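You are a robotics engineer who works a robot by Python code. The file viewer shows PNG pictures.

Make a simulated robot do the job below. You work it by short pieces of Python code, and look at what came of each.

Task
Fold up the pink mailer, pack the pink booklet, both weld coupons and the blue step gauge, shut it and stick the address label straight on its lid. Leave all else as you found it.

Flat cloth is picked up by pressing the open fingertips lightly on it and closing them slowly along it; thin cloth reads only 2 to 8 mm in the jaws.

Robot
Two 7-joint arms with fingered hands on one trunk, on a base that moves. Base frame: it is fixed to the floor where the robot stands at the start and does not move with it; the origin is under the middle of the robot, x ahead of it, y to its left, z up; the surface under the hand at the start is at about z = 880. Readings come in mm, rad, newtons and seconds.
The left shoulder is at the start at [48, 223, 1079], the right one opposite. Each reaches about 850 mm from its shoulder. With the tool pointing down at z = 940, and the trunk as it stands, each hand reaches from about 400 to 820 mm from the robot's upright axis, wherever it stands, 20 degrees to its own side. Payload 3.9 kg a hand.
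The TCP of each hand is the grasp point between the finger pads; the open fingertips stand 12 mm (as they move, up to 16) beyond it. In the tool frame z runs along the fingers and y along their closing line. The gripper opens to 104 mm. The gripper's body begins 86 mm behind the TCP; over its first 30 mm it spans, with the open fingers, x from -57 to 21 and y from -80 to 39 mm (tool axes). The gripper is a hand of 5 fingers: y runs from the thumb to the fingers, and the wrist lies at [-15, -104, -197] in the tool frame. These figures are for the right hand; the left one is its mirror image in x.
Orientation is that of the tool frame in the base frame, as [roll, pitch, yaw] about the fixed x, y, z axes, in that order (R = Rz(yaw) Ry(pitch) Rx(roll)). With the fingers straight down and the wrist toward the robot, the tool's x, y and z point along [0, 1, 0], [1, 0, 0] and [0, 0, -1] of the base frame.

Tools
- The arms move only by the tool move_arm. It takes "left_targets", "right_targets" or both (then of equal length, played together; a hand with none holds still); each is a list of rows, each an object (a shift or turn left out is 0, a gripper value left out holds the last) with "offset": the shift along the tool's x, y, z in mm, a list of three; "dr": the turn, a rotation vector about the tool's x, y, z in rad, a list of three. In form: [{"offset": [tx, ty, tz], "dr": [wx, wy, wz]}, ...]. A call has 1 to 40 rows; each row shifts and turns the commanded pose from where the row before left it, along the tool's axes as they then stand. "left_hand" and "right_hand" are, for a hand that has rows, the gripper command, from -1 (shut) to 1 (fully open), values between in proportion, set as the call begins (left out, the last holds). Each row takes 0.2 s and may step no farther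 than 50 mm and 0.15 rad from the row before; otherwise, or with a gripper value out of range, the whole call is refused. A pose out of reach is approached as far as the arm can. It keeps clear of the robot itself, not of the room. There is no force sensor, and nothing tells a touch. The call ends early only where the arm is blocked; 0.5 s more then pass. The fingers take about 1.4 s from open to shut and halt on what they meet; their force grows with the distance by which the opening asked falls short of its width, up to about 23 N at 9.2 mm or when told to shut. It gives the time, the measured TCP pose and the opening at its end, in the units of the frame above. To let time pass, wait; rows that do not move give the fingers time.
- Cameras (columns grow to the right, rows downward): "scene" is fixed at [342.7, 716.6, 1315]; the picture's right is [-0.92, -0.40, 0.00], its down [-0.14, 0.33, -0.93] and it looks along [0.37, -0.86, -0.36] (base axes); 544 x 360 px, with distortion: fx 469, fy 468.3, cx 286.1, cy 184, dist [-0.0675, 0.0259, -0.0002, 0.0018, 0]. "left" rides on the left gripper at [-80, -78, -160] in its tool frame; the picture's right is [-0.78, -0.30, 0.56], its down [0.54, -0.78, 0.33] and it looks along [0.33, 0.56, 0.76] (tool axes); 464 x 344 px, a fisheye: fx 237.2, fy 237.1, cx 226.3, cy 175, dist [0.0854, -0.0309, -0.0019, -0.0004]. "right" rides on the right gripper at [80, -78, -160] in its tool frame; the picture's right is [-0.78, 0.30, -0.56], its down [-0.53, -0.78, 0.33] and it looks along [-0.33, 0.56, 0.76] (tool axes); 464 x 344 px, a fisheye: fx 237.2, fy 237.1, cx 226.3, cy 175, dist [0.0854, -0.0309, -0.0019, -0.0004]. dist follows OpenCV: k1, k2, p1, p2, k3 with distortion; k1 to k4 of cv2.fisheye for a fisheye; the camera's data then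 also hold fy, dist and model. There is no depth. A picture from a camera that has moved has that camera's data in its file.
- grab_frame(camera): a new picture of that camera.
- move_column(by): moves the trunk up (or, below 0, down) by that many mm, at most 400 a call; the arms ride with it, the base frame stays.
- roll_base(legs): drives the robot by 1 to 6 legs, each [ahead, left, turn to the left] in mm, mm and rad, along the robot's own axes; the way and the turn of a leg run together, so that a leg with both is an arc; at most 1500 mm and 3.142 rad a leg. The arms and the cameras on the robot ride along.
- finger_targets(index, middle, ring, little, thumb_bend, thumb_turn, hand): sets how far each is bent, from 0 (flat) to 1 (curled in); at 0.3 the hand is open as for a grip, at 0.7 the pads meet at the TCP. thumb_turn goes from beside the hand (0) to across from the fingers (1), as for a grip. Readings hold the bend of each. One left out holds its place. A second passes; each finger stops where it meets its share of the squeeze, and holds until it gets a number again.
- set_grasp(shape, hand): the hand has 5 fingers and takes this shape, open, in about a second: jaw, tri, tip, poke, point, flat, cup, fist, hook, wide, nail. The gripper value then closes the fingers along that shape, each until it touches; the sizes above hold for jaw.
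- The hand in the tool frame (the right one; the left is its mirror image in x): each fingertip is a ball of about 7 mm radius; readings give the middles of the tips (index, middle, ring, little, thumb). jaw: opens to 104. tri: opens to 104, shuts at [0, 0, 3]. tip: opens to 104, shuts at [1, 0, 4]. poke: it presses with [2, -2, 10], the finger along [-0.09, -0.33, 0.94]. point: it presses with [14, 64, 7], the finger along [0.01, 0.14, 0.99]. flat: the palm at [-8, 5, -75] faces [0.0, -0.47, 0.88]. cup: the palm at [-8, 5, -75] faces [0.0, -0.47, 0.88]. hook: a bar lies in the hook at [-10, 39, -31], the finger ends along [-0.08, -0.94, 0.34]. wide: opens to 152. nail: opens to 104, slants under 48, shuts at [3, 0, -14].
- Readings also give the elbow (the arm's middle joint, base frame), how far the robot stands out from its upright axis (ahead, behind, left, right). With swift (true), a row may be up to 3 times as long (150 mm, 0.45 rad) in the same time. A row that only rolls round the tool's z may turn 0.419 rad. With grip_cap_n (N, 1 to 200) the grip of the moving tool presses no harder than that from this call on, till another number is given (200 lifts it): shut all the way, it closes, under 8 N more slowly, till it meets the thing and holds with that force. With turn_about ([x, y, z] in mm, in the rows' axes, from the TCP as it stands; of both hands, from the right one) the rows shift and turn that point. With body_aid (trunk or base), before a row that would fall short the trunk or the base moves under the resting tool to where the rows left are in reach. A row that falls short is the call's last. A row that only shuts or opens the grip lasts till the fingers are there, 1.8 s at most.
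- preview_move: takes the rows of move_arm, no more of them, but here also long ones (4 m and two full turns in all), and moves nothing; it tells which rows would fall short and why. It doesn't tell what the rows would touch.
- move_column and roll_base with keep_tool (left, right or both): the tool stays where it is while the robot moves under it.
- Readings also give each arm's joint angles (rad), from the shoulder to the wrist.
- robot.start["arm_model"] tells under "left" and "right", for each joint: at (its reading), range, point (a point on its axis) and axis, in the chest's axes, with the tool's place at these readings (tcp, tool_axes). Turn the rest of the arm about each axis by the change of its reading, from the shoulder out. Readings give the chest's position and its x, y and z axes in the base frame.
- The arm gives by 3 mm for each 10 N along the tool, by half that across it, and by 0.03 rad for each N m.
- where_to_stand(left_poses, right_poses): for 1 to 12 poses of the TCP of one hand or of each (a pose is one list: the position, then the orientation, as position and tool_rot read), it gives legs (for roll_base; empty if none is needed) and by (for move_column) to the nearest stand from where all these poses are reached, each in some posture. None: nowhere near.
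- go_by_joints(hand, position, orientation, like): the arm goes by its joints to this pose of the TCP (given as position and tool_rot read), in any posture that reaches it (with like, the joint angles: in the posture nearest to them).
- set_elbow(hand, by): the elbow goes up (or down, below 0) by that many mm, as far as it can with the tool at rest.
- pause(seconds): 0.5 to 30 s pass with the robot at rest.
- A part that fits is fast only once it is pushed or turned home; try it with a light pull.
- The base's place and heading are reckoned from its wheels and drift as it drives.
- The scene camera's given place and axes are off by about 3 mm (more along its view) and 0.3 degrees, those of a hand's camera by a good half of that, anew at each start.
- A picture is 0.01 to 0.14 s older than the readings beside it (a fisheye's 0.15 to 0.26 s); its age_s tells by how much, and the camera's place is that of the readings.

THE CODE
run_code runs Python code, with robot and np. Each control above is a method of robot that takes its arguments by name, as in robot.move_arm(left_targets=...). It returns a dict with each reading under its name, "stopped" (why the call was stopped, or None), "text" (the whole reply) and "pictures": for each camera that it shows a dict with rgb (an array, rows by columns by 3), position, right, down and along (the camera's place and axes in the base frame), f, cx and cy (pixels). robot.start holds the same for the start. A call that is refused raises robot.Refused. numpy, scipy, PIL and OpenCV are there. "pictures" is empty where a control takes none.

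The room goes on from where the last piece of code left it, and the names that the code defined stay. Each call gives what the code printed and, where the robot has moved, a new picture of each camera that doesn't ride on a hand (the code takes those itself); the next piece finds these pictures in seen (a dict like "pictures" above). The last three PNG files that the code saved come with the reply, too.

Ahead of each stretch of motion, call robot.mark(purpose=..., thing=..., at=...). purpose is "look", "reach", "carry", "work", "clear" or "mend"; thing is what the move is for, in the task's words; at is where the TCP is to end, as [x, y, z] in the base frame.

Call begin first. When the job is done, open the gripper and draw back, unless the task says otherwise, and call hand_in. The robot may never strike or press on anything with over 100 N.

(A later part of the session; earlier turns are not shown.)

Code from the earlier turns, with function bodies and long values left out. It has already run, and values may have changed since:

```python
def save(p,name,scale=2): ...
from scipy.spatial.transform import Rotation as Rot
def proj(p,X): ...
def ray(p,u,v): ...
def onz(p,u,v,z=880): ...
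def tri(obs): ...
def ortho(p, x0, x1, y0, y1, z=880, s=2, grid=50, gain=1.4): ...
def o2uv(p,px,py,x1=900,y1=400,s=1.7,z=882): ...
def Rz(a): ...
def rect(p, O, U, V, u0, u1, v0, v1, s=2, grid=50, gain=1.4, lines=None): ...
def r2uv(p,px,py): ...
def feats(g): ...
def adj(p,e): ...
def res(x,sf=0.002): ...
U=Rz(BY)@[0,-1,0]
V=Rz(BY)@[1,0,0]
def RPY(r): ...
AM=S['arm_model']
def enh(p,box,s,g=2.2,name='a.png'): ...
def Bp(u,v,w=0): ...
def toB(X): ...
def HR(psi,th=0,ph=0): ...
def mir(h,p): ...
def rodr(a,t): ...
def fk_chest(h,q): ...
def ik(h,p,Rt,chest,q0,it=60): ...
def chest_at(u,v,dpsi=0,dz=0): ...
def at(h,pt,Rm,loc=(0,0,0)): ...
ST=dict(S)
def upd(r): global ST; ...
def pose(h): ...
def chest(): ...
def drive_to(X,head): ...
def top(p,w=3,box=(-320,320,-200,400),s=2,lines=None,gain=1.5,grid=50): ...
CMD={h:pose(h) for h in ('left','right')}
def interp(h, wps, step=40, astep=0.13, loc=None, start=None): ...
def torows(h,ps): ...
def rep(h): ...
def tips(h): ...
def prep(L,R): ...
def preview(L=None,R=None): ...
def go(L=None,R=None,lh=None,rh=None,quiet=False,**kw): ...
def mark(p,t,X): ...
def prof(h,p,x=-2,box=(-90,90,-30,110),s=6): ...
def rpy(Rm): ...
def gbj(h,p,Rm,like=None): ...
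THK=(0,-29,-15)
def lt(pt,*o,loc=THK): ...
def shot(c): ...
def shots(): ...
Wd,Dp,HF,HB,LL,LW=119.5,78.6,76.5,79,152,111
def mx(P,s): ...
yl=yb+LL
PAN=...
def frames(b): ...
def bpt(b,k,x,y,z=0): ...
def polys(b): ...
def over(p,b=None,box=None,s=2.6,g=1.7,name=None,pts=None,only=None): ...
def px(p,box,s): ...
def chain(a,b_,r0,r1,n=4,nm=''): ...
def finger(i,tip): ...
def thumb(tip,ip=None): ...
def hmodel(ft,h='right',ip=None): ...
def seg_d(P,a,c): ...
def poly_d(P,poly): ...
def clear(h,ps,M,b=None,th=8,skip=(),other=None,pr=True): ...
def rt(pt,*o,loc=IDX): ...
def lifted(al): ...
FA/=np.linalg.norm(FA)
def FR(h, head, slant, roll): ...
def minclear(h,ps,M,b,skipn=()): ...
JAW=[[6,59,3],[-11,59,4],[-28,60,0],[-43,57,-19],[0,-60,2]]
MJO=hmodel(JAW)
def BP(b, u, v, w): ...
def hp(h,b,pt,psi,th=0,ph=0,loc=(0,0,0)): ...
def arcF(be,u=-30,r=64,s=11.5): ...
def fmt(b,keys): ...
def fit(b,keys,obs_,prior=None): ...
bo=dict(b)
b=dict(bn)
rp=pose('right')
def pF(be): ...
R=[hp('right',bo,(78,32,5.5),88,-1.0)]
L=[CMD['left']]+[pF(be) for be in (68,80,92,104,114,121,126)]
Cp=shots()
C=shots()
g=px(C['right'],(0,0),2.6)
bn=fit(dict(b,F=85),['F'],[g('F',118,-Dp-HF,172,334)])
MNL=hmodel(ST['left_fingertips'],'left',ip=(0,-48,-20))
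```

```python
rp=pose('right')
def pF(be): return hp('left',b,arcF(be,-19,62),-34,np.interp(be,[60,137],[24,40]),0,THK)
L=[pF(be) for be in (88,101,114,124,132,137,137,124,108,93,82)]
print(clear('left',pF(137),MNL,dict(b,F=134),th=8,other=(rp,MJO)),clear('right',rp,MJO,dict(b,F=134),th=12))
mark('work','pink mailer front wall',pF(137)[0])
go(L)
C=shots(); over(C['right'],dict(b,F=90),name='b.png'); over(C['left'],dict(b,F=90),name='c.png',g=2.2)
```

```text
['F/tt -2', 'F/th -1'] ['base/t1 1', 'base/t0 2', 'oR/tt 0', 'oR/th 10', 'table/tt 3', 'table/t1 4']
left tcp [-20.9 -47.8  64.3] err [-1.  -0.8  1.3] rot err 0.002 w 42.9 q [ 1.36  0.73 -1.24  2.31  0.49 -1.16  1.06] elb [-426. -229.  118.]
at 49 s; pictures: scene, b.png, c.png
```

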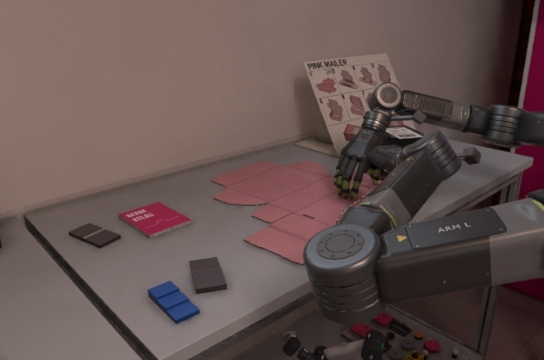

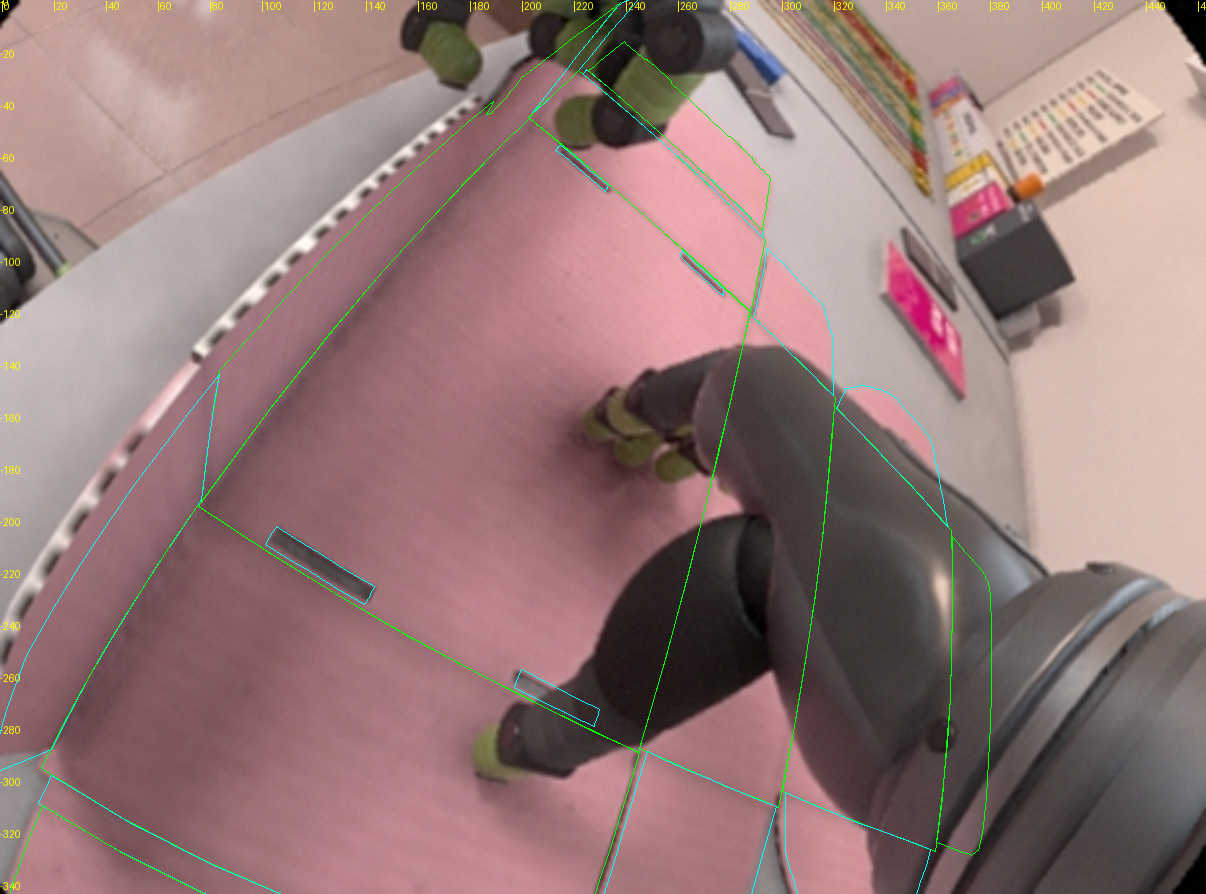

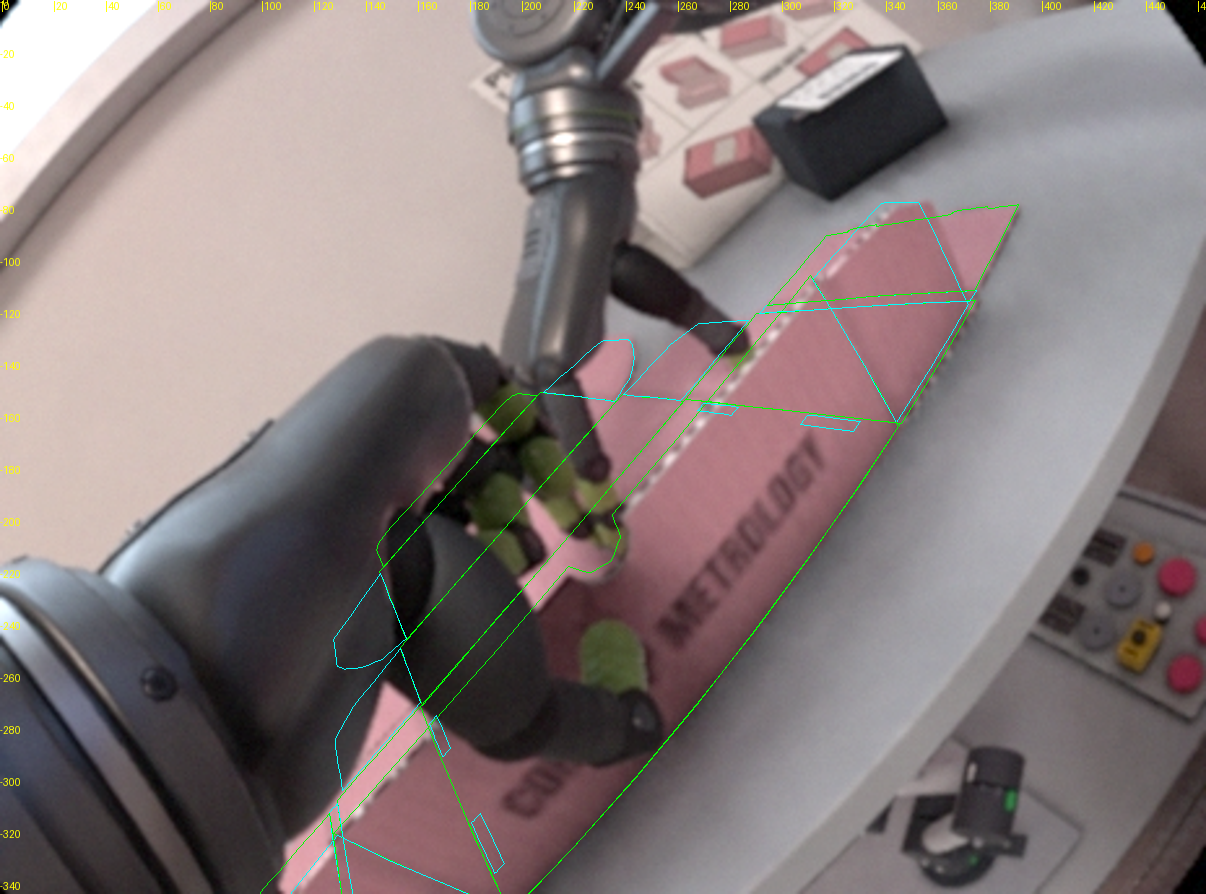

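```python
g=px(C['right'],(0,0),2.6); b=fit(dict(b,F=88),['F'],[g('F',118,-Dp-HF,203,360)])
SHUT=np.array([[6,7,4],[-11,7,4],[-27,8,0],[-42,10,-12],[0,-8,3.]]); OPEN=np.array(JAW,float)
def jawtips(w,extra=0):
    t=w/104; P=SHUT+(OPEN-SHUT)*t; P[:,2]+=4*t*(1-t)*3
    if extra: 
        t2=min(1,t+extra); P[2:4]=(SHUT+(OPEN-SHUT)*t2)[2:4]
    return P
def inpoly(P,Q):
    x,y=P[:,0],P[:,1]; ins=np.zeros(len(P),bool)
    for i in range(len(Q)):
        a,c=Q[i],Q[(i+1)%len(Q)]
        if a[1]!=c[1]: ins^=((a[1]>y)!=(c[1]>y))&(x<(c[0]-a[0])*(y-a[1])/(c[1]-a[1])+a[0])
    return ins
def poly_d(P,poly):
    Q=np.array(poly,float); d2=np.min([seg_d(P[:,:2],Q[i],Q[(i+1)%len(Q)]) for i in range(len(Q))],0)
    return np.where(inpoly(P,Q),0,d2)
def clr_batch(h,Ps,Rs,M,b,pans,ignore=(),other=None):
    nm,S_=M; loc=S_[:,:3]*([-1,1,1] if h=='left' else 1); r=S_[:,3]
    X=(Ps[:,None,:]+np.einsum('nij,kj->nki',Rs,loc)); N,K=X.shape[:2]; Xf=X.reshape(-1,3); Fm=frames(b); out={}
    for k in pans:
        P=(Xf-Fm[k][1])@Fm[k][0]; d=np.hypot(poly_d(P,PAN[k][2]),P[:,2]+1.3).reshape(N,K)-r-1.3
        for i in range(K):
            if (k,nm[i]) in ignore: d[:,i]=99
        out[k]=d
    Xb=toB(Xf); out['table']=np.hypot(np.maximum(0,-122-0.089*Xb[:,0]-Xb[:,1]),np.maximum(0,Xb[:,2])).reshape(N,K)-r
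    if other is not None:
        ho='left' if h=='right' else 'right'; po,Mo=other; Xo=po[0]+(Mo[1][:,:3]*([-1,1,1] if ho=='left' else 1))@po[1].T
        from scipy.spatial.distance import cdist
        out['hand']=(cdist(Xf,Xo)-Mo[1][:,3]).min(1).reshape(N,K)-r-5
    A=np.stack(list(out.values()),1); m=A.reshape(N,-1); j=m.argmin(1); ks=list(out)
    return m.min(1),[ks[t//K]+'/'+nm[t%K] for t in j]
def trayR(b,ga,ta,la):
    Rw=frames(b)['B'][0]  # x=u, y=r, z=inner normal
    R_=np.array([[0,-1,0],[0,0,-1],[1,0,0.]]).T   # tool x=-r, y=-n, z=+u
    return Rw@Rot.from_euler('z',-ga,degrees=True).as_matrix()@Rot.from_euler('y',-ta,degrees=True).as_matrix()@Rot.from_euler('x',-la,degrees=True).as_matrix()@R_
print(np.linalg.det(trayR(b,0,0,0)))
SHL=chest()[0]+chest()[1]@np.array(AM['left']['point'][1])
bt=dict(b,u=0,v=5,yaw=10)
holdA=hp('right',bt,(-5,-33,13),90,0,-15); holdB=hp('right',bt,(-45,-50,13),0)
G=np.array([(ga,ta,la) for ga in range(-10,51,10) for ta in range(-10,51,10) for la in range(-10,41,10)])
for w_,ex in ((12,.25),(30,.2),(52,.2)):
  ft=jawtips(w_,ex); M=hmodel(ft); print('opening',w_)
  for be in (30,60,90,110,125,135):
    bb=dict(bt,B=be,lid=min(0,120-be)); c=bpt(bb,'B',-103,Dp+60,-2.6-7.2)
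    Rs=np.array([trayR(bb,*g_) for g_ in G]); Ps=c-Rs@mir('left',ft[1])
    m,why=clr_batch('left',Ps,Rs,M,bb,['eBL','dL','lid','B','oL','iL','base','eFL','F'],[(k,t) for k in('B','lid','dL') for t in('t0','t1','f0','f1')],(holdB,MJO))
    d=np.linalg.norm(Ps+Rs@[15,-104,-197]-SHL,axis=1); sc=np.minimum(m,12)-np.maximum(0,d-610)-0.01*np.abs(G).sum(1)
    print(be,[(tuple(int(t) for t in G[i]),round(m[i]),why[i],round(d[i])) for i in np.argsort(-sc)[:3]])
```

```text
{'F': 87.5} res [[0.2, -0.3]]
0.9999999999999998
opening 12
30 [((30, -10, 10), -5, 'eBL/f3', 588), ((40, -10, 10), -6, 'dL/knuck', 611), ((20, -10, 0), -7, 'eBL/f3', 546)]
60 [((20, 10, -10), 6, 'eBL/palm', 515), ((20, 10, 0), 4, 'eBL/palm', 520), ((20, 10, 10), 4, 'eBL/palm', 530)]
90 [((20, 10, -10), 6, 'eBL/palm', 454), ((20, 10, 0), 4, 'eBL/palm', 448), ((20, 10, 10), 4, 'eBL/palm', 447)]
110 [((20, 10, -10), 6, 'eBL/palm', 427), ((20, 10, 0), 4, 'eBL/palm', 414), ((20, 10, 10), 4, 'eBL/palm', 405)]
125 [((20, 10, -10), 6, 'eBL/palm', 419), ((20, 10, 0), 4, 'eBL/palm', 402), ((20, 10, 10), 4, 'eBL/palm', 387)]
135 [((20, 10, 0), 4, 'eBL/palm', 401), ((20, 10, 10), 4, 'eBL/palm', 384), ((20, 20, -10), 3, 'eBL/th', 434)]
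opening 30
30 [((30, 0, 10), -3, 'table/f2', 610), ((30, 0, 0), -4, 'table/f3', 593), ((30, -10, -10), -6, 'dL/knuck', 551)]
60 [((30, 20, -10), 9, 'eBL/f1', 561), ((20, 20, -10), 8, 'table/f3', 546), ((20, 20, 0), 7, 'table/f3', 551)]
90 [((30, 20, -10), 9, 'eBL/f1', 479), ((20, 20, 0), 8, 'eBL/f1', 479), ((10, 20, 0), 8, 'eBL/f1', 486)]
110 [((30, 20, -10), 9, 'eBL/f1', 431), ((20, 20, 0), 8, 'eBL/f1', 438), ((10, 20, 0), 8, 'eBL/f1', 460)]
125 [((20, 20, 0), 8, 'eBL/f1', 418), ((10, 20, 0), 8, 'eBL/f1', 449), ((10, 30, 10), 8, 'dL/th', 459)]
135 [((20, 30, 0), 9, 'eBL/t1', 429), ((10, 30, 10), 9, 'eBL/th', 446), ((20, 20, 0), 8, 'eBL/f1', 410)]
opening 52
30 [((40, -10, -10), -1, 'eBL/f1', 569), ((50, -10, 0), -2, 'dL/f2', 607), ((40, -10, 0), -2, 'eBL/f3', 585)]
60 [((30, 30, -10), 9, 'eBL/t1', 592), ((20, 30, 10), 8, 'table/f3', 592), ((30, 20, -10), 7, 'eBL/f1', 552)]
90 [((10, 40, 0), 9, 'eBL/t1', 559), ((10, 40, 10), 9, 'eBL/t1', 557), ((20, 40, 0), 9, 'eBL/t1', 553)]
110 [((10, 40, 0), 9, 'eBL/t1', 523), ((20, 40, 0), 9, 'eBL/t1', 503), ((10, 40, 10), 9, 'eBL/t1', 512)]
125 [((10, 40, 0), 9, 'eBL/t1', 497), ((20, 40, 0), 9, 'eBL/t1', 468), ((10, 40, 10), 9, 'eBL/t1', 481)]
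135 [((10, 40, 0), 9, 'eBL/t1', 482), ((20, 40, 0), 9, 'eBL/t1', 447), ((10, 40, 10), 9, 'eBL/t1', 463)]
at 49 s; pictures: none, as the robot has not moved
```

```python
FT30=jawtips(30,.2); M30=hmodel(FT30)
bt=dict(b,u=-12,v=2,yaw=4)
def tilted(bt,pitch,B=0,lid=0,T=0,ref='far'):
    bb=dict(bt,pitch=pitch,B=B,lid=lid,T=T)
    k=('T',0,yl+71) if ref=='far' else ('base',0,-Dp)
    d=toB(bpt(bt,*k))-toB(bpt(bb,*k)); bb['u']+=d[0]; bb['v']+=d[1]; bb['w']+=d[2]; return bb
G=np.array([(ga,ta,la) for ga in range(-20,41,5) for ta in range(0,41,5) for la in range(-10,21,10)])
IGN=[(k,t) for k in('B','lid') for t in('t0','t1','f0','f1')]
for nm_,bb in [('lift20',tilted(bt,-22,1.5,2.3,.8)),('lift16',tilted(bt,-18,1.5,2.3,.8)),('rest14',tilted(bt,14,ref='front')),('rest18',tilted(bt,18,ref='front')),('mid',tilted(bt,9,30,ref='front')),('55',dict(bt,B=55))]:
    c=bpt(bb,'B',-103,Dp+62,-2.6-7.2)
    Rs=np.array([trayR(bb,*g_) for g_ in G]); Ps=c-Rs@mir('left',FT30[1])
    m,why=clr_batch('left',Ps,Rs,M30,bb,['eBL','dL','lid','B','oL','iL','base'],IGN)
    d=np.linalg.norm(Ps+Rs@[15,-104,-197]-SHL,axis=1); sc=np.minimum(m,12)-np.maximum(0,d-615)-0.01*np.abs(G).sum(1)
    print(nm_,toB(c).round(),[(tuple(int(t) for t in G[i]),round(m[i]),why[i],round(d[i])) for i in np.argsort(-sc)[:3]])
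```

```text
lift20 [-125.  144.   68.] [((0, 20, -10), 1, 'dL/t0', 615), ((-5, 15, -10), 0, 'dL/t0', 600), ((-5, 20, -10), 0, 'dL/t0', 595)]
lift16 [-125.  140.   52.] [((-5, 20, 0), 2, 'eBL/th', 612), ((0, 15, -10), 1, 'dL/t0', 612), ((0, 20, -10), 1, 'dL/t0', 610)]
rest14 [-124.  131.   46.] [((10, 5, 0), 3, 'eBL/palm', 610), ((15, 5, -10), 1, 'dL/f0', 608), ((5, 5, 0), 1, 'eBL/palm', 593)]
rest18 [-124.  127.   61.] [((0, 20, 10), 6, 'dL/t0', 611), ((5, 20, 0), 4, 'dL/t0', 609), ((-5, 20, 10), 4, 'eBL/palm', 593)]
mid [-124.  126.   58.] [((20, 15, 0), 7, 'dL/f0', 613), ((20, 10, 10), 6, 'eBL/f1', 613), ((25, 10, 0), 6, 'dL/palm', 611)]
55 [-123.  117.   48.] [((25, 15, 0), 7, 'eBL/f1', 586), ((20, 15, 10), 7, 'eBL/f1', 588), ((25, 20, 0), 7, 'table/f3', 605)]
at 49 s; pictures: none, as the robot has not moved
```

```python
bt=dict(b,u=-5,v=-12,yaw=4)
def tray(bb,g_,du=0,dn=0,r=62):
    Rm=trayR(bb,*g_); c=bpt(bb,'B',-103+du,Dp+r,-2.6-7.2+dn); return c-Rm@mir('left',FT30[1]),Rm
blf=tilted(bt,-22,1.5,2.3,.8); brest=tilted(bt,17,ref='front')
seq=[('way',(Bp(-230,-20,170),HR(-30,40,40))),('pre',tray(blf,(0,22,0),-125,-6)),('in',tray(blf,(0,22,0),0,-4)),('rest',tray(brest,(5,20,0))),('55',tray(dict(bt,B=55),(20,18,0)))]+[(str(be),tray(dict(bt,B=be),(20,22,0))) for be in (75,95,115,135)]
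def ikpath(h,seq,q=None,sub=6,verbose=True):
    q=np.array(ST[h+'_joint angles']) if q is None else q; last=CMD[h]
    for n,ps in seq:
        worst=0
        for p_ in interp(h,[ps],step=40,astep=0.2,start=last):
            q,err,mg,pts=ik(h,*p_,chest(),q,it=25); worst=max(worst,err)
        last=ps
        if verbose: print(n,'err',round(err),round(worst),q.round(2),'elb',toB(pts[3]).round(),'wr',toB(pts[5]).round())
    return q
ikpath('left',seq)
bp0=b
pin=hp('right',b,(-50,-Dp-2.5,52),0,3)
ikpath('right',[('pin',pin),('lift',(bpt(blf,'F',-50,-Dp-50,-1.3),HR(4,-8))),('hold',hp('right',bt,(-62,-50,10),0,-1.5))])
```

```text
way err 0 0 [ 1.34  1.35 -0.99  2.39  0.62 -0.76  0.34] elb [-539. -389.  178.] wr [-297. -220.  244.]
pre err 20 20 [ 1.54  0.43 -1.21  0.05 -0.62  1.93 -1.44] elb [-343. -173.  155.] wr [-472.   97.  108.]
in err 0 9 [ 1.47  0.45 -1.26  0.51 -0.52  1.53 -1.28] elb [-349. -179.  134.] wr [-354.  122.  104.]
rest err 0 0 [ 1.38  0.57 -1.12  0.8  -0.7   1.34 -1.8 ] elb [-384. -202.  116.] wr [-351.   99.  109.]
55 err 0 0 [ 1.31  0.59 -0.9   0.99 -1.07  1.29 -2.27] elb [-392. -211.  102.] wr [-336.   84.  143.]
75 err 0 0 [ 1.13  0.61 -0.64  1.22 -1.23  1.24 -2.45] elb [-402. -235.   64.] wr [-336.   50.  145.]
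95 err 0 0 [ 0.92  0.61 -0.41  1.48 -1.39  1.15 -2.62] elb [-405. -269.   20.] wr [-333.    1.  138.]
115 err 0 0 [ 0.71  0.56 -0.23  1.67 -1.48  1.07 -2.9 ] elb [-393. -305.  -25.] wr [-330.  -43.  115.]
135 err 69 69 [ 0.54  0.39 -0.01  1.77 -1.54  1.11 -3.  ] elb [-347. -337.  -72.] wr [-328.  -75.   79.]
pin err 0 0 [ 1.98  0.14 -1.7   1.85  1.12 -1.49  1.73] elb [ 250. -162.  287.] wr [ -50. -172.  244.]
lift err 0 0 [ 2.25  0.17 -1.57  1.52  1.62 -1.55  1.29] elb [ 259. -199.  370.] wr [ -32. -126.  415.]
hold err 0 0 [ 1.87  0.17 -1.71  1.86  1.08 -1.46  1.68] elb [ 259. -155.  253.] wr [ -41. -164.  210.]
at 49 s; pictures: none, as the robot has not moved
```

```python
MNL=hmodel(ST['left_fingertips'],'left',ip=(0,-48,-20))
L=interp('left',[hp('left',b,(-30,-105,105),-36,25,0,THK),hp('left',b,(-150,-95,150),-45,22,0,THK)],step=35,loc=THK)
L+=interp('left',[(Bp(-235,-50,165),FR('left',-58,25,75))],start=L[-1],step=40,astep=0.145)
R=interp('right',[hp('right',bo,(78,32,25),88)],step=20)
R+=interp('right',[hp('right',b,(65,0,120),70),hp('right',b,(-40,-Dp-45,125),3,3)],start=R[-1],step=35,astep=0.145)
ps,n=prep(L,R)
for i in range(n): print(i,clear('right',ps['right'][i],MJO,b,th=12,other=(ps['left'][i],MNL)),clear('left',ps['left'][i],MNL,b,th=8))
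preview(L,R)
```

```text
0 ['base/t1 11'] []
1 [] []
2 [] []
3 [] []
4 [] []
5 [] []
6 [] []
7 [] []
8 [] []
9 [] []
10 [] []
11 [] []
12 [] []
13 [] []
14 [] []
15 rows: every row is in reach
left fingertips at the last pose, as now bent (base frame): [[626.0, -21.0, 1049.0], [621.0, 25.0, 1061.0], [626.0, 40.0, 1051.0], [630.0, 50.0, 1045.0], [581.0, 12.0, 1059.0]]
right fingertips at the last pose, as now bent (base frame): [[554.0, -176.0, 1005.0], [550.0, -192.0, 1004.0], [546.0, -208.0, 1007.0], [539.0, -223.0, 1026.0], [436.0, -155.0, 1001.0]]
at 52 s; pictures: scene
```

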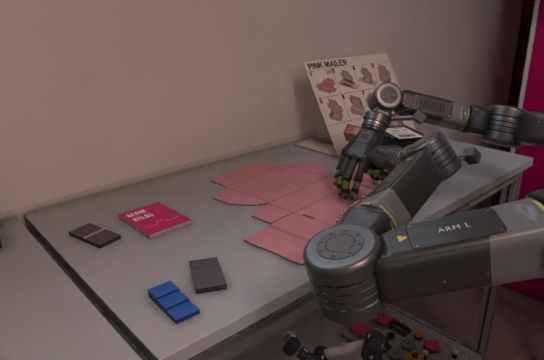

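```python
mark('reach','pink mailer front wall',pin[0])
go(L,R,rh=0.1)
def roll(leg,**kw):
    x,y,a=ST['robot x, y, heading']
    r=upd(robot.roll_base(legs=leg if isinstance(leg[0],list) else [leg],**kw)); print(ST['robot x, y, heading'],toB([*ST['robot x, y, heading'][:2],0]).round())
    for h in CMD: CMD[h]=pose(h)
    return r
roll([45,0,0])
upd(robot.set_grasp(shape='jaw',hand='left'))
C=shots(); over(C['right'],b,name='a.png'); over(C['left'],b,name='c.png',g=2.2); over(C['scene'],b,(200,100,520,300),4.5,name='b.png')
```

```text
left tcp [-235.3  -51.4  166. ] err [-0.3 -1.4  1. ] rot err 0.004 w 42.9 q [ 1.41  1.25 -1.01  1.69  2.33 -1.12  0.5 ] elb [-530. -356.  179.]
right tcp [ -58.4 -100.5  123.2] err [-0.9 -0.4 -1.8] rot err 0.003 w 56.3 q [ 1.96  0.19 -1.42  1.97  1.19 -1.73  1.64] elb [ 264. -163.  287.]
[118.1, -107.6, -0.306] [  -3. -478. -880.]
at 59 s; pictures: scene, a.png, c.png, b.png
```

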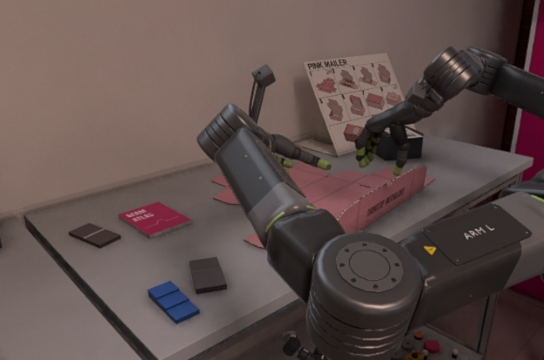

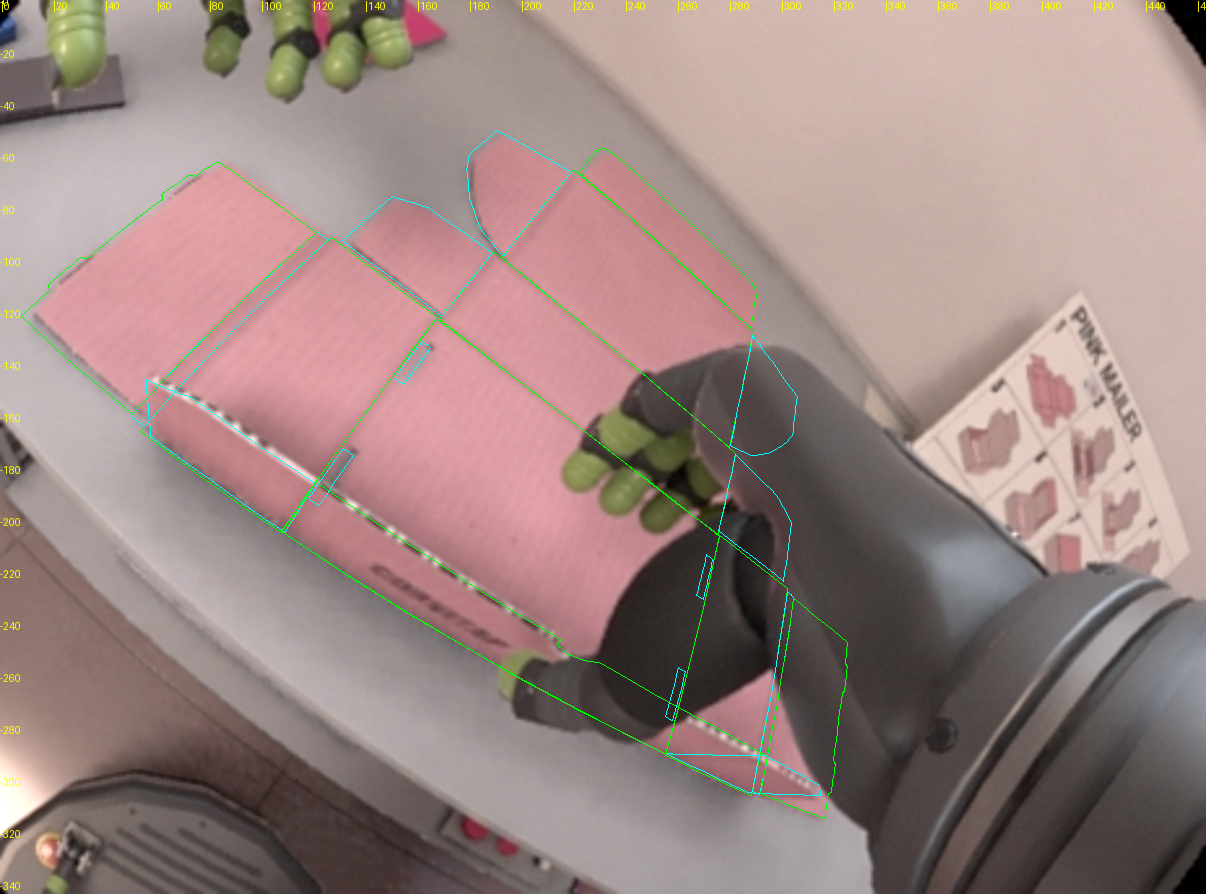

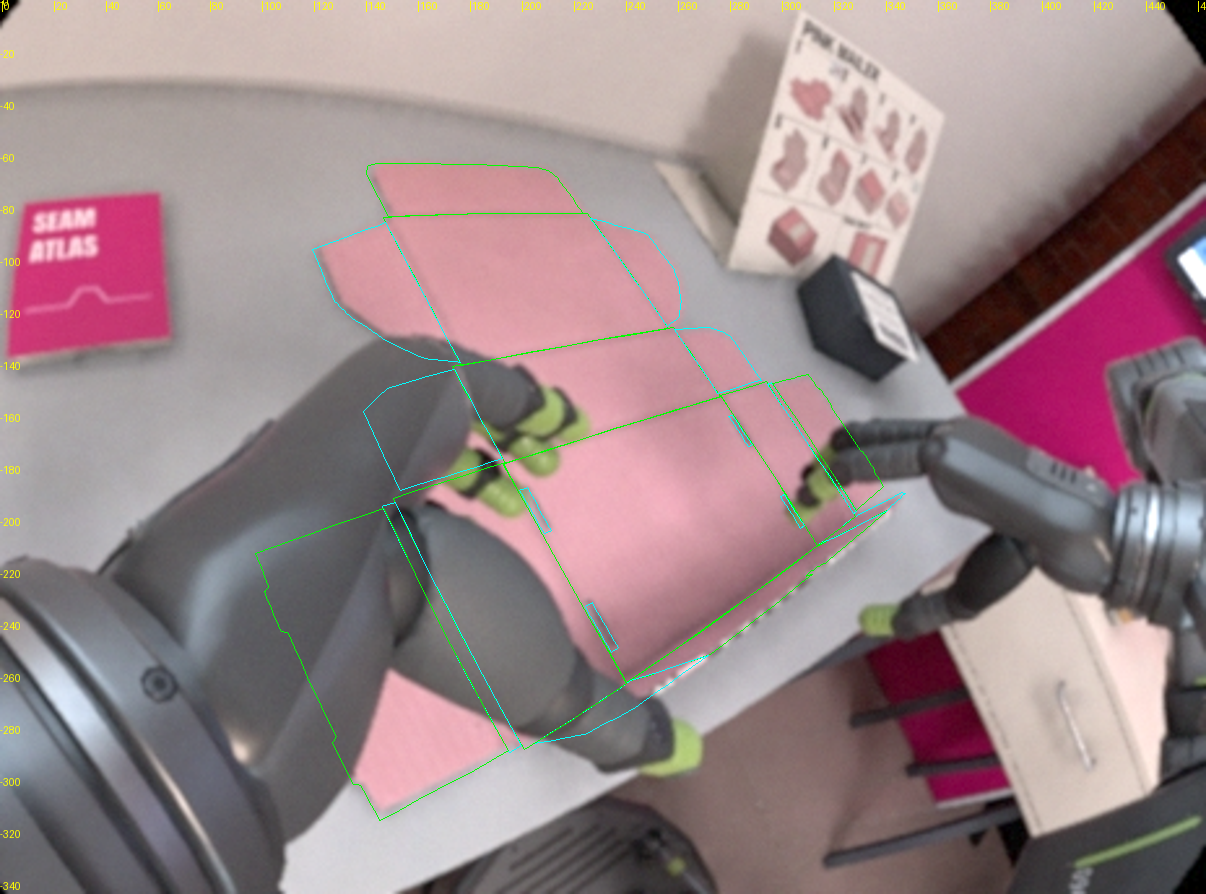

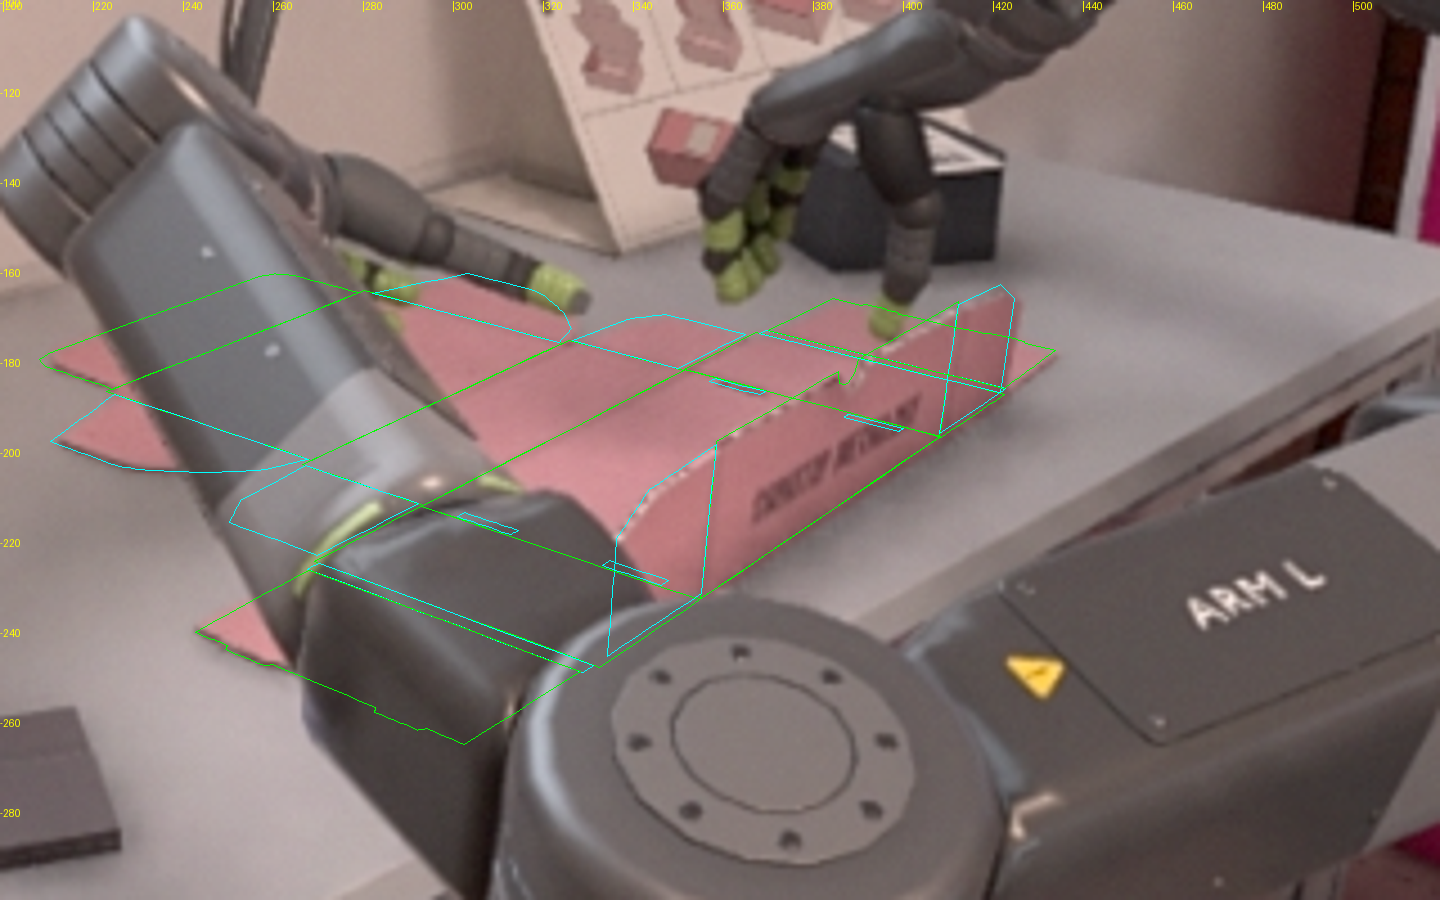

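```python
bt=dict(b,u=-8,v=-5,yaw=3)
FT30=jawtips(30); M30=hmodel(FT30)
blf=tilted(bt,-22,1.5,2.3,.8); brest=tilted(bt,17,ref='front')
pin=(bpt(b,'F',-52,-Dp-50,-1.3),HR(b['yaw'],2))
R=interp('right',[(pin[0]+[0,0,45],pin[1]),pin+(23,)],step=35)
pre=tray(blf,(-4,22,-4),-122,-5)
wait=(pre[0]+[0,0,110]-10*U,Rot.from_matrix(pre[1]).as_matrix()@rodr(FA,np.radians(35)))
print(Rot.from_matrix(CMD['left'][1].T@wait[1]).as_rotvec(),Rot.from_matrix(CMD['left'][1].T@pre[1]).as_rotvec())
L=interp('left',[wait],step=40,astep=0.145)
ikpath('left',[('wait',wait),('pre',pre),('in',tray(blf,(0,22,-4),0,-4)),('rest',tray(brest,(5,20,-4))),('55',tray(dict(bt,B=55),(20,18,-4)))]+[(str(be),tray(dict(bt,B=be),(20,22,-4))) for be in (75,95,115,135)])
preview(L,R)
```

```text
[ 0.44529916 -0.75632147 -1.06305201] [ 0.3642682  -1.09888946 -1.5732629 ]
wait err 10 10 [ 1.72  0.44 -0.57  0.03  1.83 -2.01  1.21] elb [-355. -128.  220.] wr [-486.  145.  216.]
pre err 891 962 [ 2.97 -0.4  -0.31  0.03  1.59 -1.78 -3.  ] elb [ -94. -358.  490.] wr [  21. -266.  755.]
in err 834 878 [ 2.97 -0.4  -0.38  0.03  1.49 -1.9  -3.  ] elb [ -93. -358.  490.] wr [  22. -266.  755.]
rest err 896 896 [ 2.97 -0.4  -0.27  0.03  1.58 -2.01 -3.  ] elb [ -95. -359.  491.] wr [  21. -266.  755.]
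55 err 1032 1032 [ 2.97 -0.4  -0.18  0.03  1.65 -1.9  -3.  ] elb [ -97. -359.  491.] wr [  20. -266.  755.]
75 err 1029 1048 [ 2.97 -0.4  -0.36  0.03  1.46 -1.91 -3.  ] elb [ -93. -358.  490.] wr [  22. -266.  755.]
95 err 1150 1150 [ 2.97 -0.4  -0.2   0.03  1.62 -1.74 -3.  ] elb [ -96. -359.  491.] wr [  20. -266.  755.]
115 err 1134 1134 [ 2.97 -0.4  -0.32  0.03  1.49 -1.99 -3.  ] elb [ -94. -358.  490.] wr [  21. -266.  755.]
135 err 1282 1282 [ 2.97 -0.4  -0.27  0.03  1.54 -1.64 -3.  ] elb [ -95. -359.  491.] wr [  21. -266.  755.]
10 rows: left hand would fall short: row 10 (row 10: the arm is stretched; short by 9.0 mm and 0.07 rad; the last pose is in reach with the trunk moved by -50.0 mm; with body_aid the robot looks for a place from which the rows are in reach)
left fingertips at the last pose, as now bent (base frame): [[799.0, -71.0, 1018.0], [784.0, -64.0, 1016.0], [771.0, -55.0, 1011.0], [765.0, -34.0, 1009.0], [788.0, -20.0, 1122.0]]
right fingertips at the last pose, as now bent (base frame): [[575.0, -173.0, 931.0], [571.0, -190.0, 931.0], [566.0, -205.0, 935.0], [565.0, -220.0, 947.0], [505.0, -160.0, 929.0]]
at 59 s; pictures: scene
```

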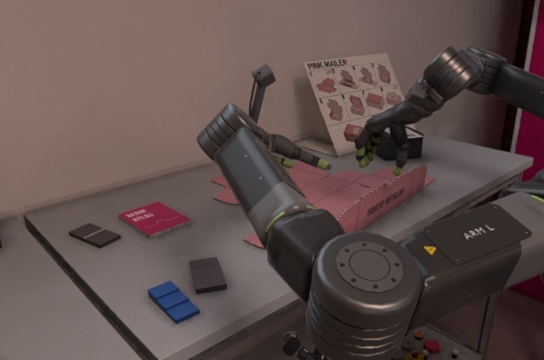

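```python
SHL=chest()[0]+chest()[1]@np.array(AM['left']['point'][1]); print(toB(SHL))
bt=dict(b,u=0,v=-8,yaw=4); blf=tilted(bt,-21,1.5,2.3,.8); brest=tilted(bt,17,ref='front')
print(toB(bpt(blf,'iR',282,73)),toB(bpt(bt,'iR',282,73)))
G=np.array([(ga,ta,la) for ga in range(-40,21,5) for ta in range(0,41,5) for la in range(-10,31,10)])
for du,dn,r_ in [(-115,40,66),(-112,-5,66),(-85,-6,66),(-55,-6,66),(-25,-5,64),(0,-3,62)]:
    bb=blf; c=bpt(bb,'B',-103+du,Dp+r_,-2.6-7.2+dn)
    Rs=np.array([trayR(bb,*g_) for g_ in G]); Ps=c-Rs@mir('left',FT30[1])
    m,why=clr_batch('left',Ps,Rs,M30,bb,['eBL','dL','lid','B','oL','iL','base'],IGN+[('dL','t0'),('eBL','t1'),('eBL','t2'),('eBL','t0')])
    d=np.linalg.norm(Ps+Rs@[15,-104,-197]-SHL,axis=1); sc=np.minimum(m,10)-np.maximum(0,d-600)-0.01*np.abs(G-[-10,20,0]).sum(1)
    print(du,toB(c).round(),[(tuple(int(t) for t in G[i]),round(m[i]),why[i],round(d[i])) for i in np.argsort(-sc)[:3]])
```

```text
[-227.10147086 -429.90693015  198.63733   ]
[275.20311576  99.04763015  95.87146944] [276.22083959  84.49350126   2.5       ]
-115 [-229.  142.  100.] [((-10, 20, 0), 12, 'iL/knuck', 578), ((-5, 20, 0), 20, 'iL/knuck', 598), ((-10, 15, 0), 13, 'iL/knuck', 583)]
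-112 [-225.  127.   58.] [((-10, 20, 0), 12, 'table/knuck', 568), ((-10, 15, 0), 19, 'table/knuck', 571), ((-15, 20, 0), 14, 'table/knuck', 548)]
-85 [-198.  128.   57.] [((-10, 20, 0), 11, 'table/knuck', 559), ((-10, 15, 0), 13, 'iL/palm', 563), ((-5, 15, 0), 13, 'eBL/f1', 582)]
-55 [-168.  130.   57.] [((-5, 15, 0), 12, 'eBL/f1', 574), ((-5, 10, 0), 11, 'eBL/t3', 578), ((0, 15, 0), 12, 'eBL/f1', 594)]
-25 [-138.  131.   59.] [((-5, 15, 0), 11, 'eBL/f1', 567), ((0, 15, 0), 11, 'eBL/f1', 586), ((-5, 10, 0), 10, 'eBL/t3', 571)]
0 [-113.  131.   61.] [((10, 20, -10), 7, 'dL/f0', 596), ((10, 15, -10), 6, 'dL/f0', 598), ((5, 20, 0), 5, 'B/t2', 597)]
at 59 s; pictures: none, as the robot has not moved
```

```python
def ik(h,p,Rt,chest,q0,it=60):
    cp,cR=chest; pc=cR.T@(p-cp); Rc=cR.T@Rt; rg=np.array(AM[h]['range']); mid=rg.mean(1); hw=(rg[:,1]-rg[:,0])/2
    q=np.array(q0,float); q[3]=max(q[3],0.35)
    for k in range(it):
        P,Rr,pts,axs=fk_chest(h,q)
        e=np.r_[(pc-P)/200,Rot.from_matrix(Rc@Rr.T).as_rotvec()]
        J=np.vstack([np.cross(axs,P-pts).T/200,axs.T])
        Ji=J.T@np.linalg.inv(J@J.T+(2e-3+0.05*min(1,e@e))*np.eye(6))
        g=-((q-mid)/hw)**5*0.25 if k<it-8 else np.zeros(7)
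        dq=Ji@e+(np.eye(7)-Ji@J)@g
        dq*=min(1,0.25/max(1e-9,np.abs(dq).max())); q=np.clip(q+dq,rg[:,0],rg[:,1]); q[3]=max(q[3],0.16)
    P,Rr,pts,axs=fk_chest(h,q)
    err=np.linalg.norm(pc-P)+200*np.linalg.norm(Rot.from_matrix(Rc@Rr.T).as_rotvec())
    return q,err,np.minimum(q-rg[:,0],rg[:,1]-q).min(),pts@cR.T+cp
pre=tray(blf,(-10,18,0),-112,-5,66); wait=(pre[0]+[0,0,100],pre[1]@rodr(FA,np.radians(20)))
ins=[tray(blf,(-6,15,0),-55,-6,66),tray(blf,(5,20,-5),0,-3)]
L=interp('left',[wait],step=40,astep=0.145)
ikpath('left',[('wait',wait),('pre',pre),('in',ins[1]),('rest',tray(brest,(5,20,-4))),('55',tray(dict(bt,B=55),(20,18,-4)))]+[(str(be),tray(dict(bt,B=be),(20,22,-4))) for be in (75,95,115,135)])
ps,n=prep(L,R)
for i in range(n): print(i,clear('left',ps['left'][i],MJO,b,th=12,other=(ps['right'][i],MJO)),end=' ')
preview(L,R)
```

```text
wait err 0 0 [ 1.39  0.68 -0.64  0.85  2.11 -1.7   1.92] elb [-423. -175.  132.] wr [-458.  114.  217.]
pre err 0 0 [ 1.12  0.73 -0.58  1.02  2.08 -1.54  2.18] elb [-436. -210.   74.] wr [-451.   88.  127.]
in err 0 0 [ 1.18  0.46 -0.57  0.88  2.03 -1.59  2.03] elb [-363. -164.   63.] wr [-349.  136.  105.]
rest err 0 0 [ 1.01  0.52 -0.44  1.18  1.9  -1.41  1.58] elb [-380. -196.   27.] wr [-346.   95.  106.]
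55 err 0 0 [ 1.04  0.57 -0.51  1.29  1.8  -1.35  1.  ] elb [-395. -197.   39.] wr [-333.   83.  135.]
75 err 0 0 [ 0.93  0.6  -0.42  1.46  1.79 -1.26  0.76] elb [-404. -219.   20.] wr [-334.   52.  137.]
95 err 0 0 [ 0.77  0.62 -0.3   1.67  1.72 -1.14  0.53] elb [-411. -252.   -7.] wr [-331.    6.  130.]
115 err 0 0 [ 0.59  0.58 -0.18  1.83  1.68 -1.04  0.22] elb [-403. -289.  -40.] wr [-328.  -35.  108.]
135 err 0 0 [ 0.43  0.48 -0.05  1.91  1.69 -1.01 -0.19] elb [-378. -326.  -74.] wr [-326.  -66.   73.]
0 [] 1 [] 2 [] 3 [] 4 [] 5 [] 6 [] 7 [] 8 [] 9 [] 10 [] 11 [] 12 rows: every row is in reach
left fingertips at the last pose, as now bent (base frame): [[780.0, -85.0, 998.0], [763.0, -82.0, 1001.0], [748.0, -75.0, 1001.0], [738.0, -55.0, 1004.0], [787.0, -52.0, 1109.0]]
right fingertips at the last pose, as now bent (base frame): [[575.0, -173.0, 931.0], [571.0, -190.0, 931.0], [566.0, -205.0, 935.0], [565.0, -220.0, 947.0], [505.0, -160.0, 929.0]]
at 59 s; pictures: scene
```

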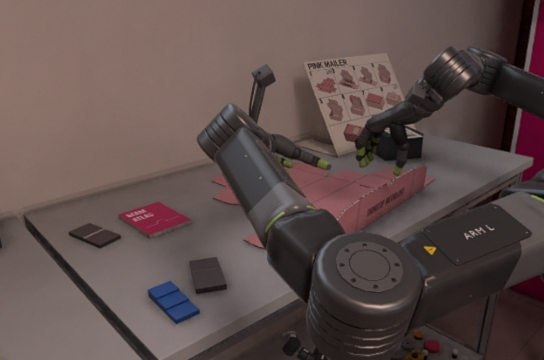

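```python
mark('reach','pink mailer front wall',pin[0])
go(L,R,lh=-0.42)
go(R=[CMD['right']],rh=-1); print(ST['right_fingertips'],ST['left_fingertips'])
C=shots(); over(C['right'],b,name='a.png'); over(C['left'],b,name='c.png',g=2.2)
```

```text
left tcp [-241.8  142.5  172.8] err [-1.2  2.4 -0.1] rot err 0.005 w 31.1 q [ 1.57  0.79 -1.18  0.84  2.51 -1.57  1.78] elb [-442. -188.  177.]
right tcp [-71.  -57.5  54. ] err [-0.2  1.5  1.6] rot err 0.003 w 56.3 q [ 1.91  0.13 -1.6   1.97  1.1  -1.65  1.8 ] elb [ 244. -113.  270.]
right tcp [-71.1 -57.5  54.3] err [-0.3  1.5  1.9] rot err 0.006 w 0.0 q [ 1.91  0.13 -1.6   1.97  1.1  -1.65  1.79] elb [ 244. -113.  270.]
[[5.6, 3.1, 3.5], [-10.4, 2.1, 4.2], [-27.2, 0.8, -0.1], [-42.6, 2.2, -11.8], [0.6, -9.5, 2.3]] [[-6.0, 22.2, 3.4], [10.3, 22.1, 3.9], [26.6, 22.6, -0.7], [42.8, 25.4, -11.7], [0.4, -22.1, 2.5]]
at 65 s; pictures: scene, a.png, c.png
```

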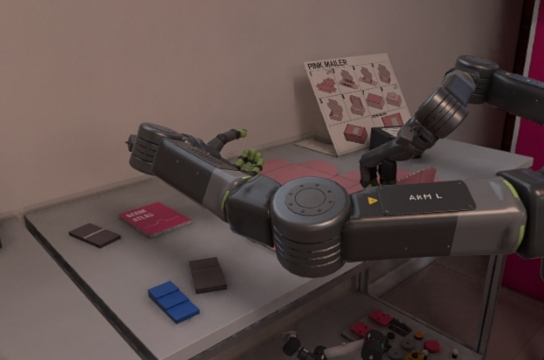

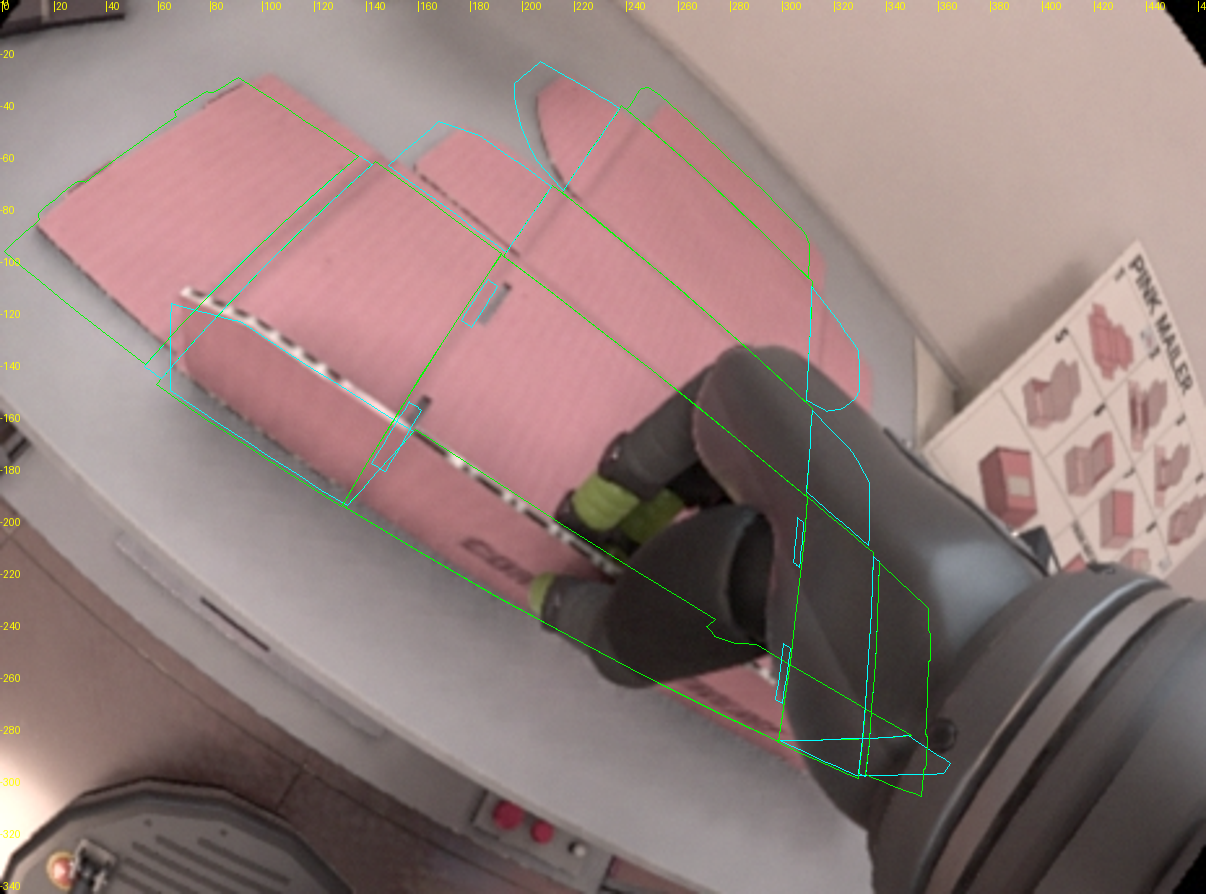

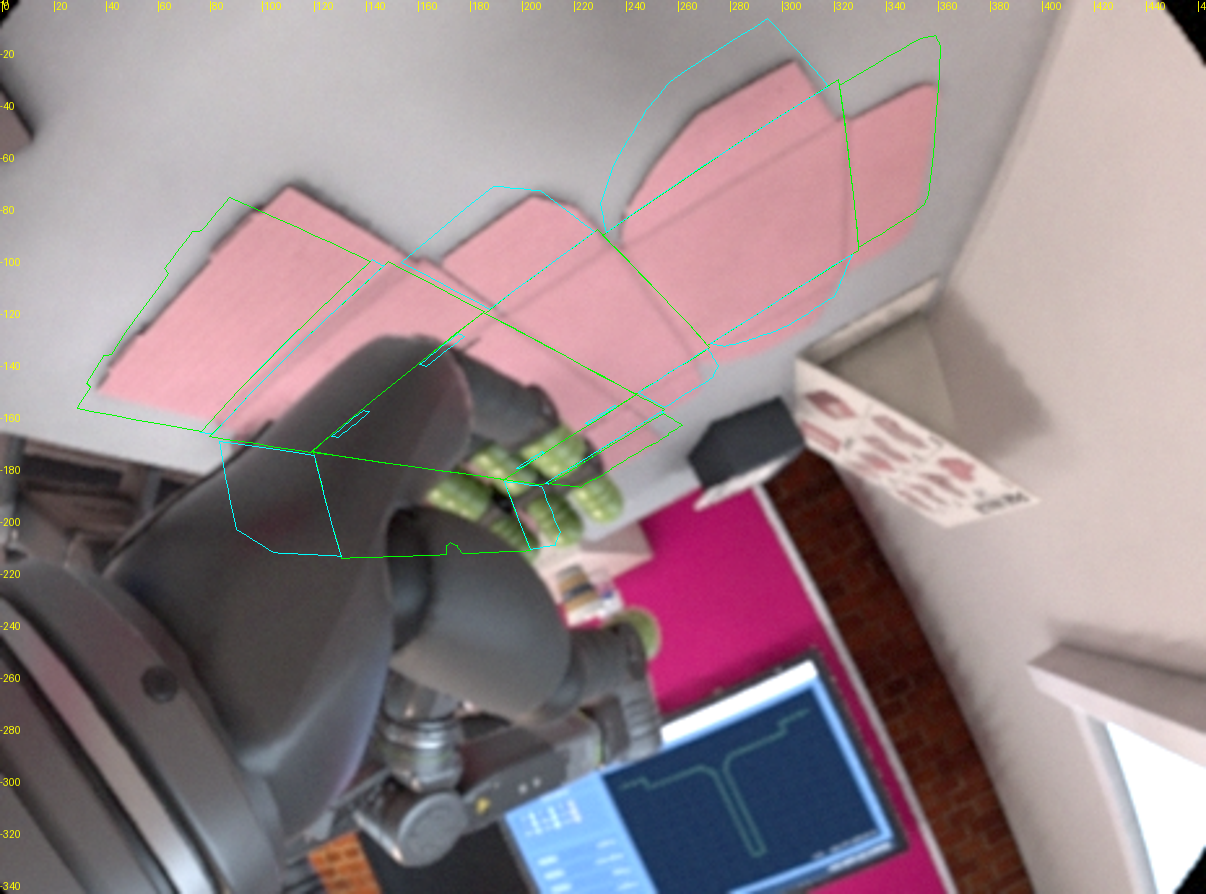

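```python
g=px(C['right'],(0,0),2.6); l=px(C['left'],(0,0),2.6)
ob=[g('iL',-282,-73,36,227),g('iL',-282,73,270,73),g('base',-115,58,510,286),g('base',-115,-26,428,400),g('eFL',-192,-Dp-58,187,291),g('dL',-179,280,566,76),
 l('iL',-282,-73,97,386),l('iL',-282,73,290,184),l('dL',-179,280,795,61),l('eBL',-192,Dp+60,533,195),l('lid',-106,yl,843,120)]
b=fit(b,['u','v','yaw','F','w'],ob); b['w']=2.5
def relpose(h,b,k): 
    Rm,t=frames(b)[k]; p,Rt=CMD[h]; return Rm.T@(p-t),Rm.T@Rt
def frompose(b,k,rel,dth=0): 
    Rm,t=frames(b)[k]; return t+Rm@rel[0],Rm@rel[1]@Rot.from_euler('x',-dth,degrees=True).as_matrix()
GR=relpose('right',b,'F'); print(GR[0].round(1))
bt=dict(b,u=0,v=-8,yaw=4); blf=tilted(bt,-21,1.5,2.3,.8); brest=tilted(bt,17,ref='front')
def lerpb(a,c,t): return {k:a[k]+(c[k]-a[k])*t for k in a}
R=[]
for t in np.linspace(0,1,11)[1:]:
    bb=tilted(lerpb(b,bt,min(1,t*1.5)),-21*t**1.2,1.5,2.3*min(1,3*t),.8); R.append(frompose(bb,'F',GR,8*t))
    print(toB(R[-1][0]).round(),toB(bpt(bb,'iR',282,73)).round(),clear('left',CMD['left'],M30,bb,th=20),(R[-1][1][:,2]@V).round(2))
preview(R=R)
```

```text
{'u': -14.9, 'v': 19.5, 'yaw': -2.7, 'F': 83.5, 'w': 3.6} res [[0.5, -1.4], [3.2, 1.2], [1.9, 1.9], [0.7, 1.8], [-0.7, -0.7], [3.5, 2.0], [-2.1, 2.3], [-3.0, -0.3], [-0.2, -3.2], [-1.1, -0.7], [2.0, -0.7]]
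[ -52.1 -128.5    3.2]
[-67. -63.  51.] [271.  80.  -2.] [] 0.03
[-63. -66.  63.] [272.  81.   5.] [] 0.01
[-60. -69.  75.] [273.  82.  12.] [] -0.01
[-56. -71.  90.] [274.  83.  22.] [] -0.03
[-53. -73. 107.] [275.  85.  34.] [] -0.06
[-50. -73. 125.] [276.  87.  46.] [] -0.08
[-48. -71. 143.] [276.  90.  58.] [] -0.11
[-48. -65. 161.] [276.  92.  70.] [] -0.13
[-49. -58. 179.] [275.  95.  83.] [] -0.16
[-49. -50. 198.] [275.  99.  96.] [] -0.19
10 rows: every row is in reach
right fingertips at the last pose, as now bent (base frame): [[544.0, -187.0, 1074.0], [541.0, -202.0, 1074.0], [538.0, -219.0, 1078.0], [538.0, -236.0, 1089.0], [532.0, -190.0, 1077.0]]
at 65 s; pictures: scene
```

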